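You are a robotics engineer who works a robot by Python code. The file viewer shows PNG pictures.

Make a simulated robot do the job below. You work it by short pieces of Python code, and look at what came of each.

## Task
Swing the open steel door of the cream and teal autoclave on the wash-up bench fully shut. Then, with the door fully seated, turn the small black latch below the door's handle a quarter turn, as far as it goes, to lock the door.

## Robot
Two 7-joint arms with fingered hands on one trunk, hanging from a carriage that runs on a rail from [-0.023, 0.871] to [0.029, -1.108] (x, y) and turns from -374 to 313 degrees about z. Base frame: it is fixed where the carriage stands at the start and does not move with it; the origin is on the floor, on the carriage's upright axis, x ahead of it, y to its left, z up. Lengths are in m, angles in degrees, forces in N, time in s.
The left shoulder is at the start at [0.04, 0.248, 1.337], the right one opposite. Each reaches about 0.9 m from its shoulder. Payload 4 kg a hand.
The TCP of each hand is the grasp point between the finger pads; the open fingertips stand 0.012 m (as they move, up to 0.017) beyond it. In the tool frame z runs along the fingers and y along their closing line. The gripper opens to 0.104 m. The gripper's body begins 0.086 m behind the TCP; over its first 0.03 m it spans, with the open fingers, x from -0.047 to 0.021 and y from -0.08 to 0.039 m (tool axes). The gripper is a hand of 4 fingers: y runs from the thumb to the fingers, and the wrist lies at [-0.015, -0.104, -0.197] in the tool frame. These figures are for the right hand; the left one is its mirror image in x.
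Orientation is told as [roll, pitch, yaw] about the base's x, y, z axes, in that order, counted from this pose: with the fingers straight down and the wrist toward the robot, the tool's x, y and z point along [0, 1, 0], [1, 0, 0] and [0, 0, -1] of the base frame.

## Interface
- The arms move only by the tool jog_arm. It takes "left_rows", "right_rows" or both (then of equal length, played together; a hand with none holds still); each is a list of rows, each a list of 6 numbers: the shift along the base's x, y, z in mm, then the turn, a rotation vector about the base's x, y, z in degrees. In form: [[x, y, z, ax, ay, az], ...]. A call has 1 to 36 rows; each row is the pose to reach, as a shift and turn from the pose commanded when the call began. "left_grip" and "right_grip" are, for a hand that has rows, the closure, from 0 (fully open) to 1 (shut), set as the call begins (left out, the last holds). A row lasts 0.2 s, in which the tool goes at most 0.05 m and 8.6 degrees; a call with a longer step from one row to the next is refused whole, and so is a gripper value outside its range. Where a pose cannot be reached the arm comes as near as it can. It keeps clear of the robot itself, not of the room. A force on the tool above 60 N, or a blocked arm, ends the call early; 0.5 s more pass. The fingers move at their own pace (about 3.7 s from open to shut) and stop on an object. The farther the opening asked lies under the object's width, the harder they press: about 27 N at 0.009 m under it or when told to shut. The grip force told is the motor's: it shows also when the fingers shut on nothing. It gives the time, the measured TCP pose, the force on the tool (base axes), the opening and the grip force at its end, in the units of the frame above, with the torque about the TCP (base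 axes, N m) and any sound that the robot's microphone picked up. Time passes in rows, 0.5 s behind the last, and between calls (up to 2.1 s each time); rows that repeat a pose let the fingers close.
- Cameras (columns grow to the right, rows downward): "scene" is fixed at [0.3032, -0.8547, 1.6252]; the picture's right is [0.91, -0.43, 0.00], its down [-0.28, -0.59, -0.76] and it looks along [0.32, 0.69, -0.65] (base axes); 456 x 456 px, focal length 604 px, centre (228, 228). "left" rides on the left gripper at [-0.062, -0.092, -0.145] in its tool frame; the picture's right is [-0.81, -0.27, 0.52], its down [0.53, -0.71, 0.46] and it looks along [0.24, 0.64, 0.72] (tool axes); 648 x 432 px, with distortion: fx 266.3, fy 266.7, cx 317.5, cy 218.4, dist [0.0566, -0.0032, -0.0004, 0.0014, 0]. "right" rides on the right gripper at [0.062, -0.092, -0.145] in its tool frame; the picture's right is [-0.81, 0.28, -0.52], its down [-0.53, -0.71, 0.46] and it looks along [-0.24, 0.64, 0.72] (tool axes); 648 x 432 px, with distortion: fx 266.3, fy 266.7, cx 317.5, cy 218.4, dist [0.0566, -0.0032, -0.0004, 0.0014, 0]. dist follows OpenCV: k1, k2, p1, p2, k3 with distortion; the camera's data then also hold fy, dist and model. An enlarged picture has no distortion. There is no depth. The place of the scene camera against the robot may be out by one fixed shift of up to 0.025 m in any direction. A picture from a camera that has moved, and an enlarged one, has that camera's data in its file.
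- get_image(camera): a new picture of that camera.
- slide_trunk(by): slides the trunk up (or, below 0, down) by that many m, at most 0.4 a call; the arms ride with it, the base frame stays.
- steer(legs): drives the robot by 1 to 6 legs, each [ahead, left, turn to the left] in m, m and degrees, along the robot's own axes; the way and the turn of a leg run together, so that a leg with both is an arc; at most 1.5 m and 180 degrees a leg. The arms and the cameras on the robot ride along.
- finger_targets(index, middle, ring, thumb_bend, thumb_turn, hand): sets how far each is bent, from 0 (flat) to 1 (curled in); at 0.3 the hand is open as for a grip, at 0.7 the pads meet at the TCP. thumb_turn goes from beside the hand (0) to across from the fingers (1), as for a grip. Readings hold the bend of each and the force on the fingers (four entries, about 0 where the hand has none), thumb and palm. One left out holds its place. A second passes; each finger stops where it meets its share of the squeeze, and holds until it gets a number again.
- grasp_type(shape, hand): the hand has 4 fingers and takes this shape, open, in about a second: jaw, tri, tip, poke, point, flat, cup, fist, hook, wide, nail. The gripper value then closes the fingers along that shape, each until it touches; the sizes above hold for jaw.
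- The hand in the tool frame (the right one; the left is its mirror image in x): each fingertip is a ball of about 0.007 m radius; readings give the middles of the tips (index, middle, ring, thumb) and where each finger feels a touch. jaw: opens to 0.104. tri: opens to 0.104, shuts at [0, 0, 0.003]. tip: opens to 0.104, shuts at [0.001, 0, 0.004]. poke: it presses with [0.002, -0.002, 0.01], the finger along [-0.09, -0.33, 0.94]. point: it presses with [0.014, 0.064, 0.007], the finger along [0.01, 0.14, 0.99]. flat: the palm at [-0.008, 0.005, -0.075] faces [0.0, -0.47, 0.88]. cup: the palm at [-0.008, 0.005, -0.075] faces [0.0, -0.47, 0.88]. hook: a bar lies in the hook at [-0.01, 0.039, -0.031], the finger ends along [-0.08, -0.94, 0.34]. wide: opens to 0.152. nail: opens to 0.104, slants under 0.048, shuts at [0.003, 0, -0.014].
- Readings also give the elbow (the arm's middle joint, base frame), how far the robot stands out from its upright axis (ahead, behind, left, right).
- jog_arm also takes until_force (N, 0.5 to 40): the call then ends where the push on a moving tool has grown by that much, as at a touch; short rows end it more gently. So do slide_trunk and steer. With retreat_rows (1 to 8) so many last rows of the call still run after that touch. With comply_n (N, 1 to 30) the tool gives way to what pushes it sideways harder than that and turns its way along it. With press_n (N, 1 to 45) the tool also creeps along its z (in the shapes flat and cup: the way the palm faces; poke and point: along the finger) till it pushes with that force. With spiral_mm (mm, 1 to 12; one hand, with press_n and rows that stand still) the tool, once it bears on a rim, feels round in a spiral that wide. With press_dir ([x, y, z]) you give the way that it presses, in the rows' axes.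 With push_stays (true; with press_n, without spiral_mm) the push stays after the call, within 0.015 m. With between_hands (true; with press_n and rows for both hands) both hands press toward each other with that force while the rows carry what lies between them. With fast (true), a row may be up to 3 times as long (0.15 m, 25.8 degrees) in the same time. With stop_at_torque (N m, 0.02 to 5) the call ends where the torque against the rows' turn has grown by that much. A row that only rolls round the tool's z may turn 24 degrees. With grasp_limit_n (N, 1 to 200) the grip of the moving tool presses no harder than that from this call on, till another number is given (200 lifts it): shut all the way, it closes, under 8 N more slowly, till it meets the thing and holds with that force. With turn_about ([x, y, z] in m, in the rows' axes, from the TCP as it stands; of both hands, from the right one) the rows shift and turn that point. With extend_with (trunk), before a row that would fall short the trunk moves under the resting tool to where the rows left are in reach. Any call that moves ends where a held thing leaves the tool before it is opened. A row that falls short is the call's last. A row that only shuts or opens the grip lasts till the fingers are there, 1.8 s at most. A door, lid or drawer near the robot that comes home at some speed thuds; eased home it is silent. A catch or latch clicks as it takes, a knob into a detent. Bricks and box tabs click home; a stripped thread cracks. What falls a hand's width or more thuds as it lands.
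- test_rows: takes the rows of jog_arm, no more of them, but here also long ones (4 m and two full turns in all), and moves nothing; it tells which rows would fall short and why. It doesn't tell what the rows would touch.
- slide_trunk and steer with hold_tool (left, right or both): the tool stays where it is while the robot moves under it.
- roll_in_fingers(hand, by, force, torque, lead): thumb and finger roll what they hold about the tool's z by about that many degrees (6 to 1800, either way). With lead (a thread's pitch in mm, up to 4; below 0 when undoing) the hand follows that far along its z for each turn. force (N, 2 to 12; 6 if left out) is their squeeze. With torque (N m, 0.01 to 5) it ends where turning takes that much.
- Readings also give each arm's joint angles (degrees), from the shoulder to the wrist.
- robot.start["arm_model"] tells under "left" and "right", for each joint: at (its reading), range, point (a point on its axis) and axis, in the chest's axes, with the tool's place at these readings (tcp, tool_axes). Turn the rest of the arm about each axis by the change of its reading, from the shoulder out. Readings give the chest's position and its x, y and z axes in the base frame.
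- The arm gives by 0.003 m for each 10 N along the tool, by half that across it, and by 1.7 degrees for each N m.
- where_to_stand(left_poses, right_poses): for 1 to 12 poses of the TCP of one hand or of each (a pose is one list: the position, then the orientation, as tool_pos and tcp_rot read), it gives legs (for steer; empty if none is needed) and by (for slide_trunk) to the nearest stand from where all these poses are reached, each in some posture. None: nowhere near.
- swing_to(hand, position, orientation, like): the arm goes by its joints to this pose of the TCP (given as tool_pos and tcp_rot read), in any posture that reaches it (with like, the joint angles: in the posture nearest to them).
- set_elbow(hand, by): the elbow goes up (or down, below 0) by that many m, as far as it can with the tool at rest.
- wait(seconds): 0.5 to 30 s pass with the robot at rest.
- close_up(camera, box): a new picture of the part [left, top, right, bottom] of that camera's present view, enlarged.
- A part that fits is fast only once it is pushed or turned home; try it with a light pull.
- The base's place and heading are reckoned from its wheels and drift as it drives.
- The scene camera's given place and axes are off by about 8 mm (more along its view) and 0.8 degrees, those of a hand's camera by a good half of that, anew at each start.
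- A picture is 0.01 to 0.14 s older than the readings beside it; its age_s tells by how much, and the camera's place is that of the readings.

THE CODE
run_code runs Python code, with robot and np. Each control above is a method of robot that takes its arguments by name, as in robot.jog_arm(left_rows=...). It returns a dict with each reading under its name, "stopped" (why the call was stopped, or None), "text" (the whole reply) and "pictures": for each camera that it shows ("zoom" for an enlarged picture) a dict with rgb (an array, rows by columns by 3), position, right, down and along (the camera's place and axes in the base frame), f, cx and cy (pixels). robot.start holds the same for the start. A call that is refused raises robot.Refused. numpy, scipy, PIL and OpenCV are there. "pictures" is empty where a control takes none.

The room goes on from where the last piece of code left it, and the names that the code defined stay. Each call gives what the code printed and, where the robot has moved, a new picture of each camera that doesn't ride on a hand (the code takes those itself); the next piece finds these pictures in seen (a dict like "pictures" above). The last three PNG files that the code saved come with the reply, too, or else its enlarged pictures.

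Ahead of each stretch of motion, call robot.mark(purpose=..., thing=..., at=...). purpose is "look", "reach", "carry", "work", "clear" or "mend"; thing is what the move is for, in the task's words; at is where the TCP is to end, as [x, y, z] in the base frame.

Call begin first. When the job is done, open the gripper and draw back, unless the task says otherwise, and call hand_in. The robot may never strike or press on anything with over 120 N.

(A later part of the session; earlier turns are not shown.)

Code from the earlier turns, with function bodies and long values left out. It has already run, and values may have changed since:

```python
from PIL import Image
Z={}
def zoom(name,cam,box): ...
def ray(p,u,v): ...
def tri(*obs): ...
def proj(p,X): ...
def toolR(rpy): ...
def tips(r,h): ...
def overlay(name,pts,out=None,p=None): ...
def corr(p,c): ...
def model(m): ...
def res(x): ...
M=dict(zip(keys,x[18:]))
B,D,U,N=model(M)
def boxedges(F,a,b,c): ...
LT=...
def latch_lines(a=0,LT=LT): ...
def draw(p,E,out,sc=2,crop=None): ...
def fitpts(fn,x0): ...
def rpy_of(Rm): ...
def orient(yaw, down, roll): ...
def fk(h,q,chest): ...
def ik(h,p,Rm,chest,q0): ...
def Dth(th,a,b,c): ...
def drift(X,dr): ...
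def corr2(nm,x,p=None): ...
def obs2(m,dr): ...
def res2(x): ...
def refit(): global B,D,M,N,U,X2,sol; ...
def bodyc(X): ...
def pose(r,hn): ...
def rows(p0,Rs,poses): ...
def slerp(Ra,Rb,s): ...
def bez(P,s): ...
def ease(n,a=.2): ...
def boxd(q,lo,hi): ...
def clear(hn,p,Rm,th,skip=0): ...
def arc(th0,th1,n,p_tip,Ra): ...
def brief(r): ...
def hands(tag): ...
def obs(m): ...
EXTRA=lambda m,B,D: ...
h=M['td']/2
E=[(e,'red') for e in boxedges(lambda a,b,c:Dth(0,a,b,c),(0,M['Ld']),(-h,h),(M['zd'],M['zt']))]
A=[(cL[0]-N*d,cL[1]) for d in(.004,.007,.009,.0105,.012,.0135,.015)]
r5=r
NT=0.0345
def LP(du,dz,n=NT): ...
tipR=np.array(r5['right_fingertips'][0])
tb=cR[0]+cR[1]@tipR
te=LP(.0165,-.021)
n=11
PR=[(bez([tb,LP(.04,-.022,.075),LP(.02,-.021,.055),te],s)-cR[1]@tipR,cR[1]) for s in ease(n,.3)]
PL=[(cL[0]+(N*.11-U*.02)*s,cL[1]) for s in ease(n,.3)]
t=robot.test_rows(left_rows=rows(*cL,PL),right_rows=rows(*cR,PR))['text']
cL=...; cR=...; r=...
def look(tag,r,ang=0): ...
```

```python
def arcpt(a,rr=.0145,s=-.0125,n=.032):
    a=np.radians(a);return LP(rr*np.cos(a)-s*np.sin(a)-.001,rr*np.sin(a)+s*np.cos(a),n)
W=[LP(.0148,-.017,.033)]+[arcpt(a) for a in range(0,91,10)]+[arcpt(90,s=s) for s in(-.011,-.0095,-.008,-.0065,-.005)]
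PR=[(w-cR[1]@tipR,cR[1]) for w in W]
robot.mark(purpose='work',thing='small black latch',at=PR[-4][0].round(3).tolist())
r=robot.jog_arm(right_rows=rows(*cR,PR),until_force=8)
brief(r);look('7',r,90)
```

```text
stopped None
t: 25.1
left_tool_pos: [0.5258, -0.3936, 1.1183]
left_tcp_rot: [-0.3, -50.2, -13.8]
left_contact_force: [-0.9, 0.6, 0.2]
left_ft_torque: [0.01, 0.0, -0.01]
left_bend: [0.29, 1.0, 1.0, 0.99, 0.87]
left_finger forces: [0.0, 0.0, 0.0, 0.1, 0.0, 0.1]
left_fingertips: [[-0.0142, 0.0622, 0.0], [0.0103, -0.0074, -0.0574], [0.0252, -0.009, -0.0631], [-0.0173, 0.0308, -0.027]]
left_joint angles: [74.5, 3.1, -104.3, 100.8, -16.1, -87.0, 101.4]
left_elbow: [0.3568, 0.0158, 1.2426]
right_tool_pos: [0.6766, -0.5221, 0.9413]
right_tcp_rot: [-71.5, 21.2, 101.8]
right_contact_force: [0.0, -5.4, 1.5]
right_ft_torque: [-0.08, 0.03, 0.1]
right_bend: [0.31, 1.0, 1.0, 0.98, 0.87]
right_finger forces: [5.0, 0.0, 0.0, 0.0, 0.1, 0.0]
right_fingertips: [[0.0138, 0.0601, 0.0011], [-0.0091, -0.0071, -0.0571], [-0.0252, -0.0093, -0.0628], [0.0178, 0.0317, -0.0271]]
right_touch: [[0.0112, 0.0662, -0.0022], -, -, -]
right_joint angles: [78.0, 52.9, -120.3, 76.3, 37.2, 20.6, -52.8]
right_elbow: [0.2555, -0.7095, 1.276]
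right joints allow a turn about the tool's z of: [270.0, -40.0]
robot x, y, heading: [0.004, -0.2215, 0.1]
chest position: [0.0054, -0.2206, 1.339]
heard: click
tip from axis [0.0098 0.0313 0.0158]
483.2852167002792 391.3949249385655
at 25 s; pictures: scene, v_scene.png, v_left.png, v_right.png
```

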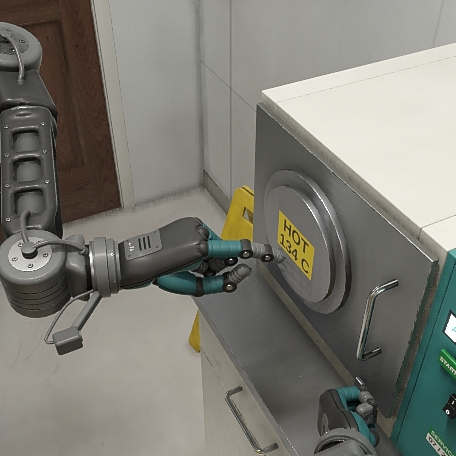

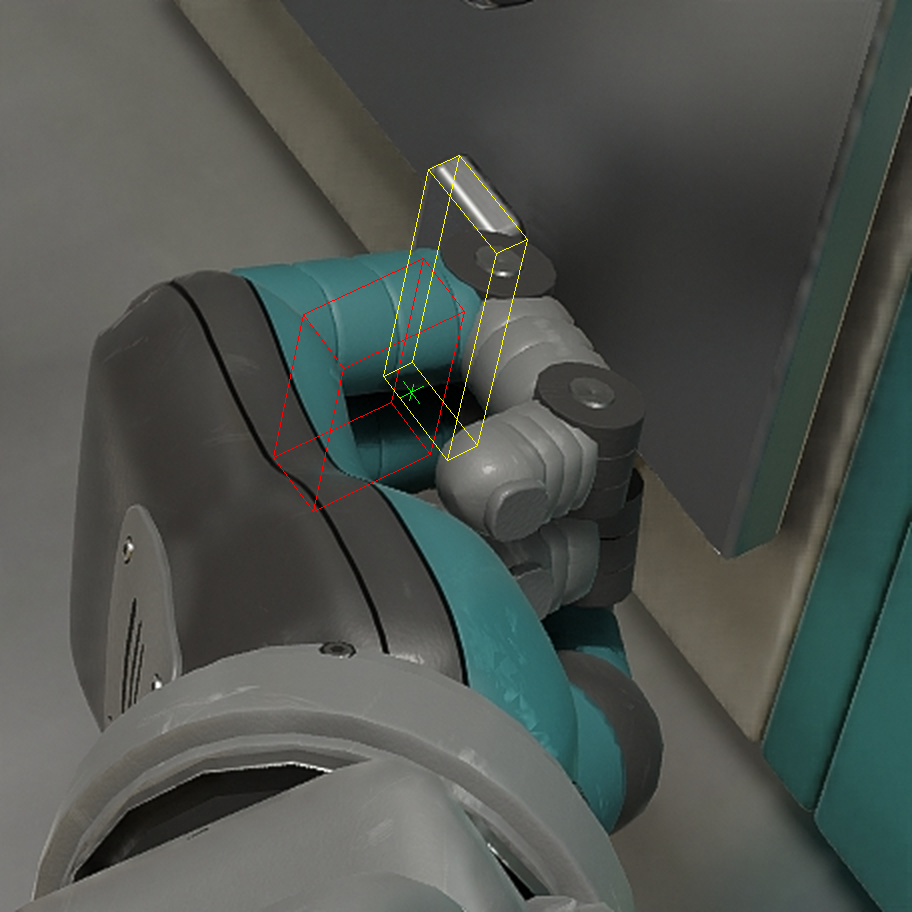

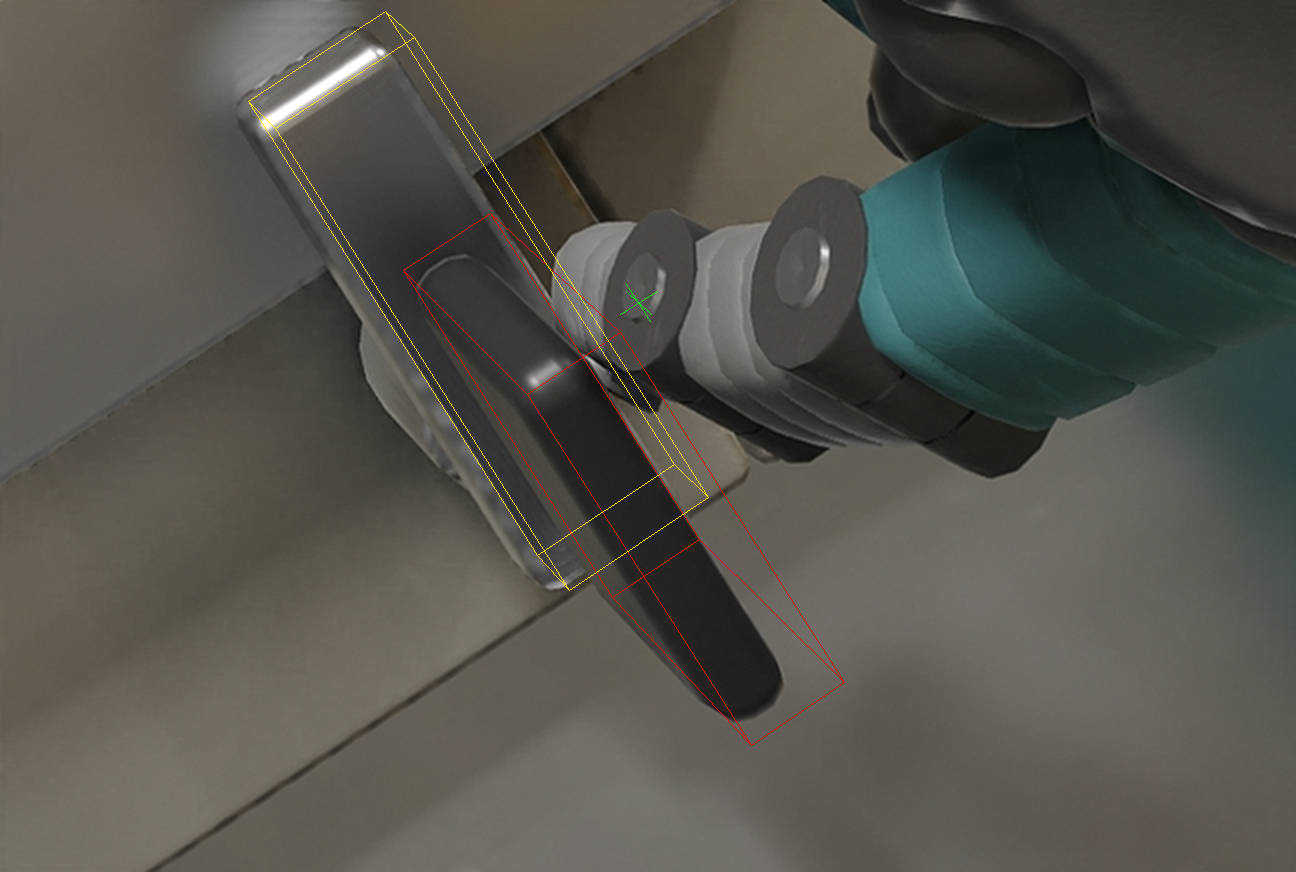

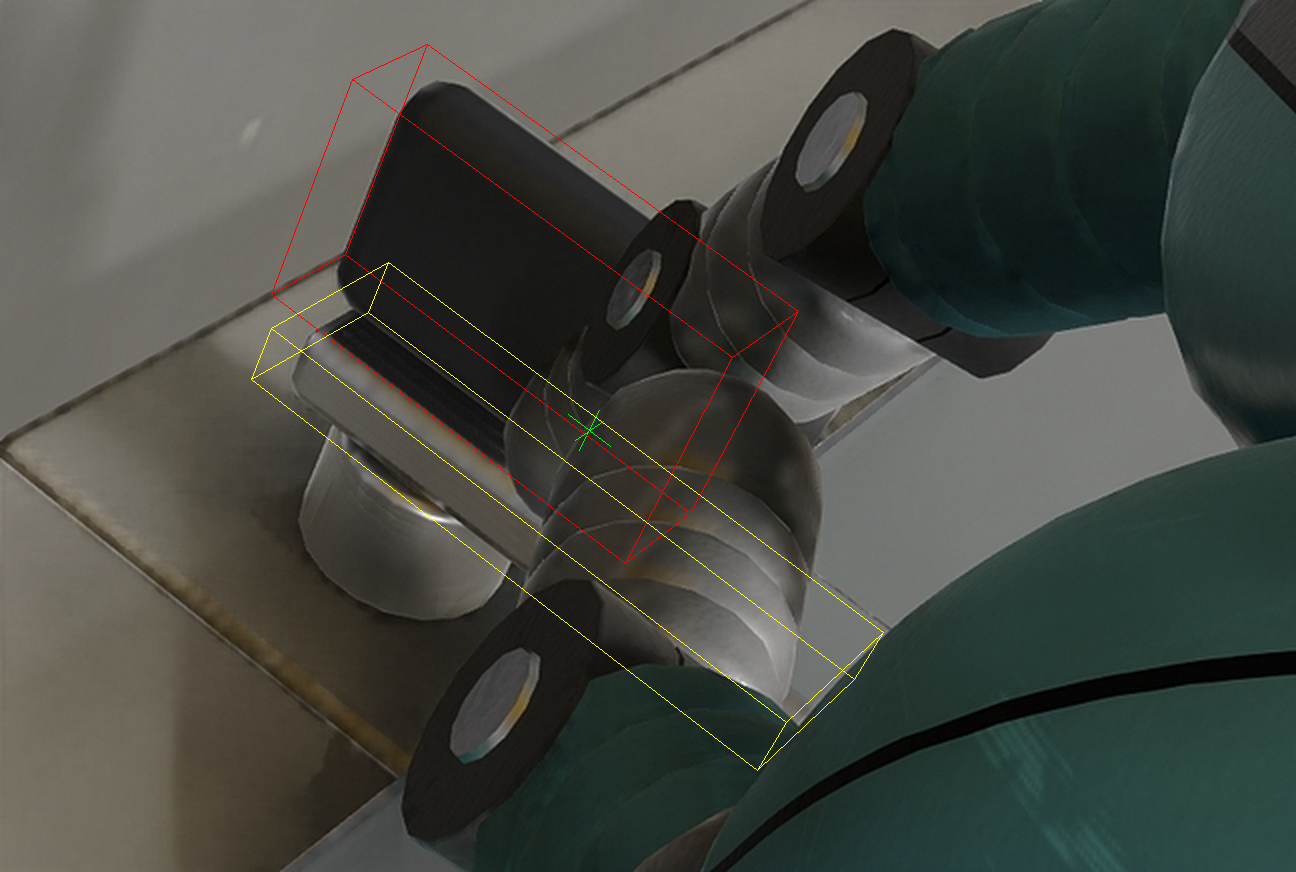

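```python
cR=PR[-1];tb=cR[0]+cR[1]@tipR
PR=[(bez([tb,tb+U*.035,tb+U*.045+N*.04+[0,0,.01],tb+U*.06+N*.14+[0,0,.06]],s)-cR[1]@tipR,cR[1]) for s in ease(10,.3)]
t=robot.test_rows(right_rows=rows(*cR,PR))['text'];print(t,[min(clear('right',*p,0).values()) for p in PR])
if t.startswith('every'):
    robot.mark(purpose='clear',thing='small black latch',at=PR[-1][0].round(3).tolist())
    r=robot.jog_arm(right_rows=rows(*cR,PR));cR=PR[-1];brief(r)
    robot.grasp_type(shape='jaw',hand='right');r=robot.grasp_type(shape='jaw',hand='left')
    print(r['left_opening'],r['right_opening'],r['stopped'])
    p=robot.get_image(camera='left')['pictures']['left'];Image.fromarray(p['rgb']).resize((1296,864),Image.LANCZOS).save('left.png')
    for nm,cam,box in(('s_l8','scene',[320,355,410,445]),('l_l8','left',[429,355,537,427])):
        Z[nm]=robot.close_up(camera=cam,box=box)['pictures']['zoom'];draw(corr2(nm,X2),[e for e in latch_lines(np.pi/2) if e[1]=='yellow'],'v_'+cam,2)
```

```text
every row is in reach
right fingertips at the last pose, as now bent (base frame): [[0.524, -0.533, 0.966], [0.487, -0.59, 1.028], [0.486, -0.587, 1.045], [0.502, -0.563, 0.982]] [0.016, 0.017, 0.021, 0.031, 0.044, 0.062, 0.082, 0.099, 0.114, 0.12]
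stopped None
t: 27.6
left_tool_pos: [0.5255, -0.3916, 1.1177]
left_tcp_rot: [-0.3, -50.2, -13.8]
left_contact_force: [-0.5, 0.7, 0.2]
left_ft_torque: [-0.01, 0.03, 0.02]
left_bend: [0.29, 1.0, 1.0, 0.99, 0.87]
left_finger forces: [0.1, 0.1, 0.0, 0.0, 0.0, 0.0]
left_fingertips: [[-0.0142, 0.0622, 0.0], [0.0103, -0.0074, -0.0574], [0.0252, -0.009, -0.0631], [-0.0173, 0.0308, -0.027]]
left_joint angles: [74.6, 3.1, -104.2, 100.9, -16.0, -87.0, 101.3]
left_elbow: [0.3568, 0.0158, 1.2426]
right_tool_pos: [0.5385, -0.5824, 1.0011]
right_tcp_rot: [-71.6, 20.9, 101.6]
right_contact_force: [0.4, -0.3, 0.6]
right_ft_torque: [0.02, 0.0, 0.0]
right_bend: [0.29, 1.0, 1.0, 0.98, 0.87]
right_finger forces: [0.1, 0.0, 0.0, 0.0, 0.1, 0.0]
right_fingertips: [[0.014, 0.0634, -0.0007], [-0.0091, -0.0071, -0.0571], [-0.0252, -0.0093, -0.0628], [0.0178, 0.0317, -0.0271]]
right_joint angles: [86.7, 83.9, -123.4, 106.3, 11.8, 16.8, -39.9]
right_elbow: [0.1079, -0.79, 1.3151]
right joints allow a turn about the tool's z of: [210.0, 0.0]
robot x, y, heading: [0.004, -0.2215, 0.1]
chest position: [0.0067, -0.2214, 1.3368]
0.0923 0.0968 None
at 30 s; pictures: scene, left.png, v_scene.png, v_left.png
```

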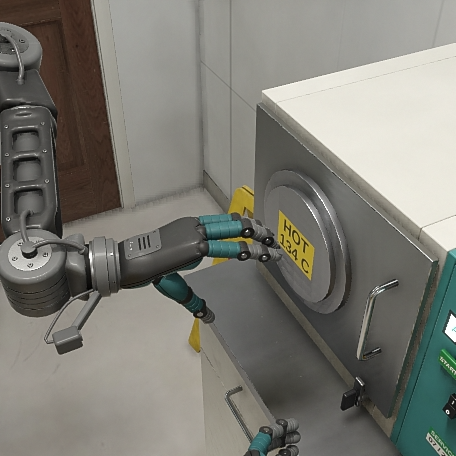

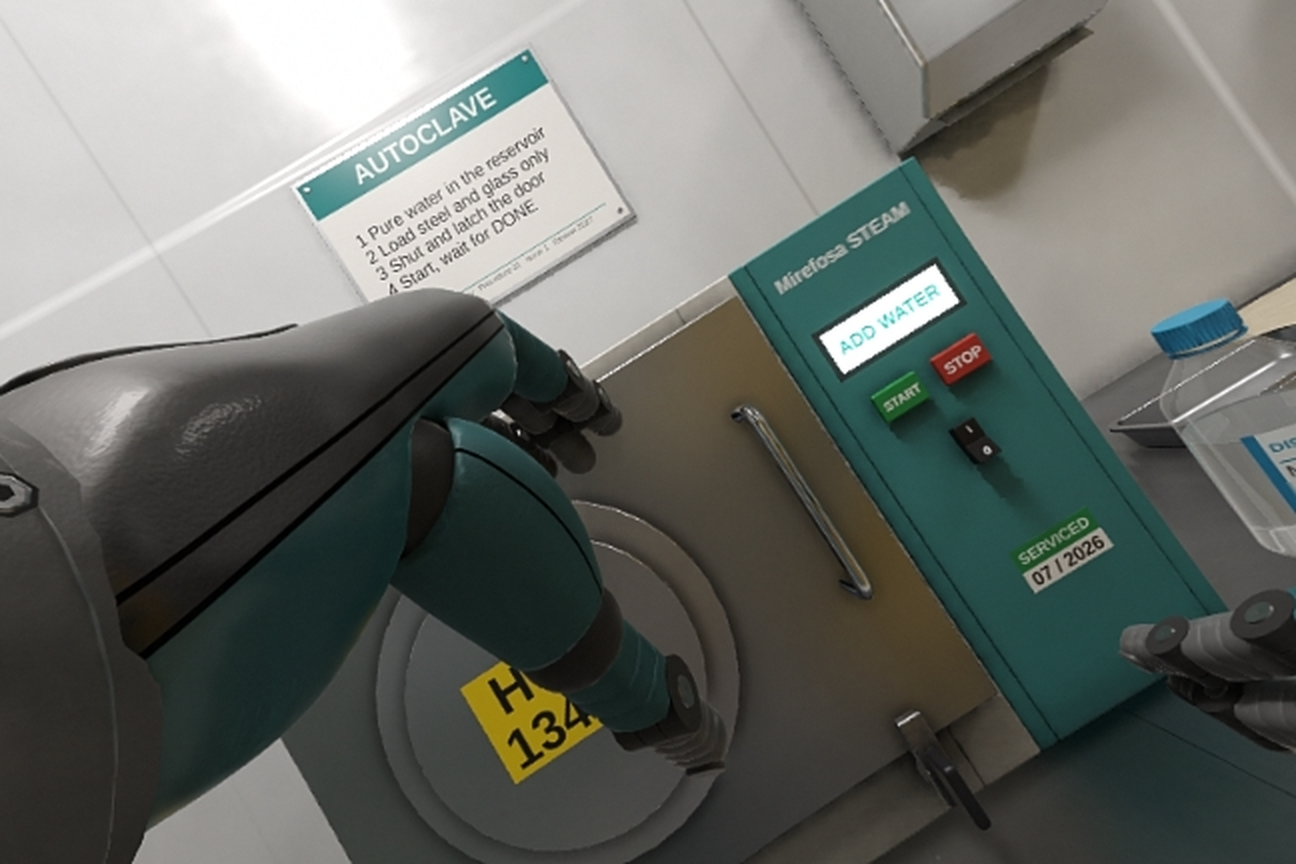

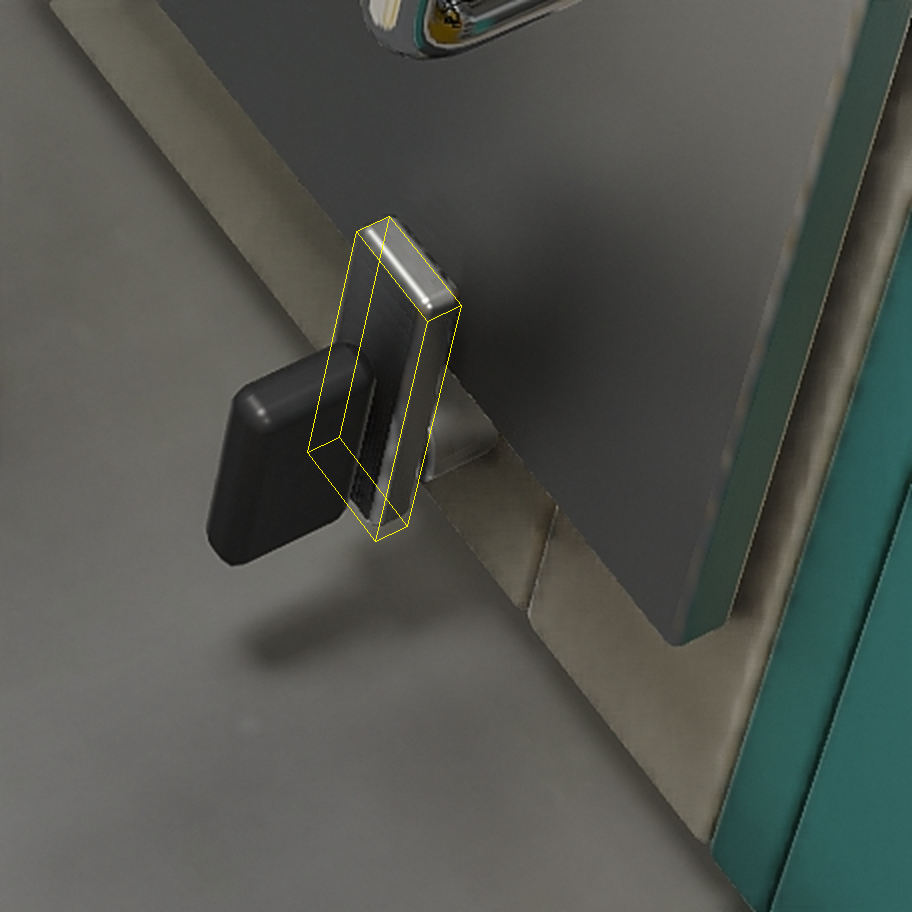

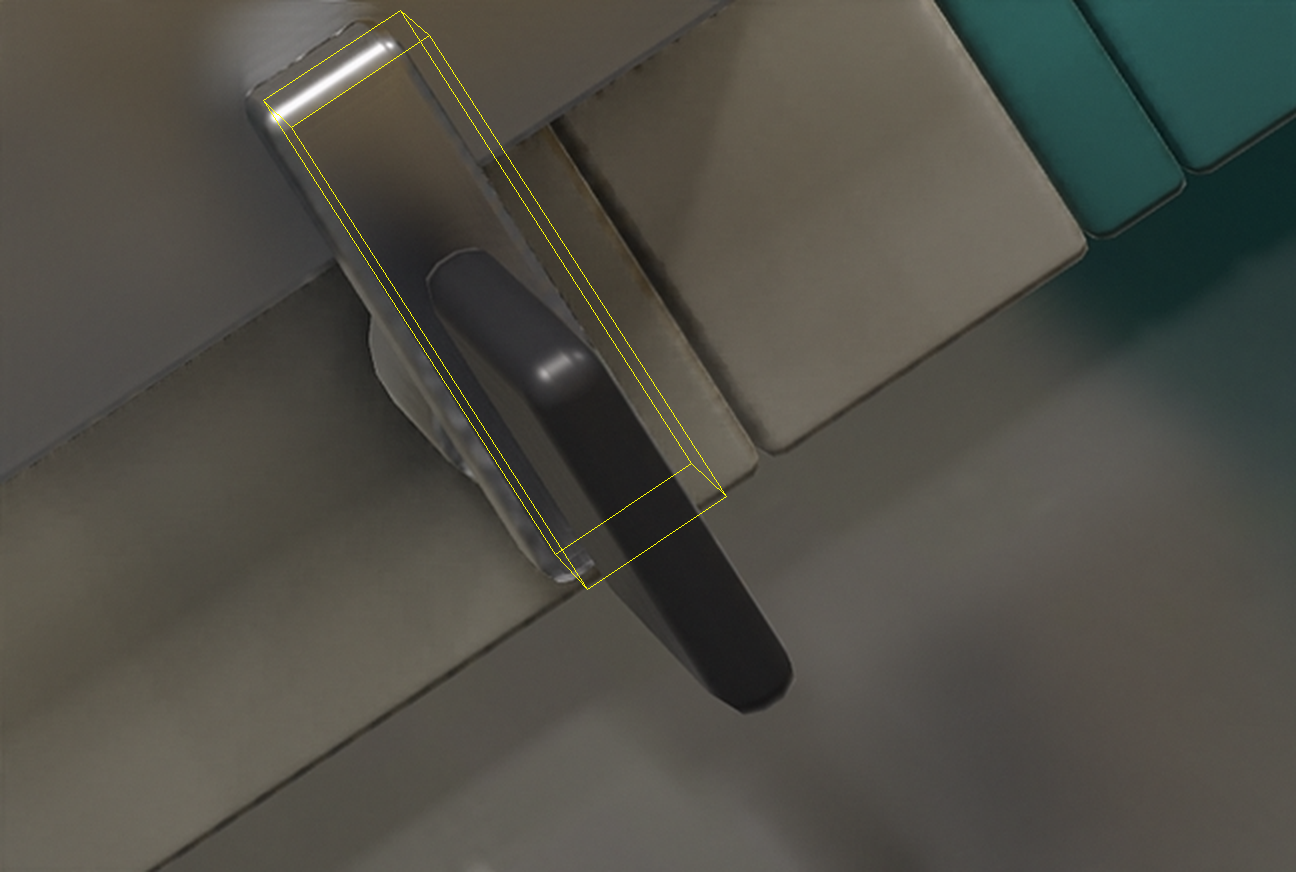

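Request:
hand_in()

```text
Handed in.
```

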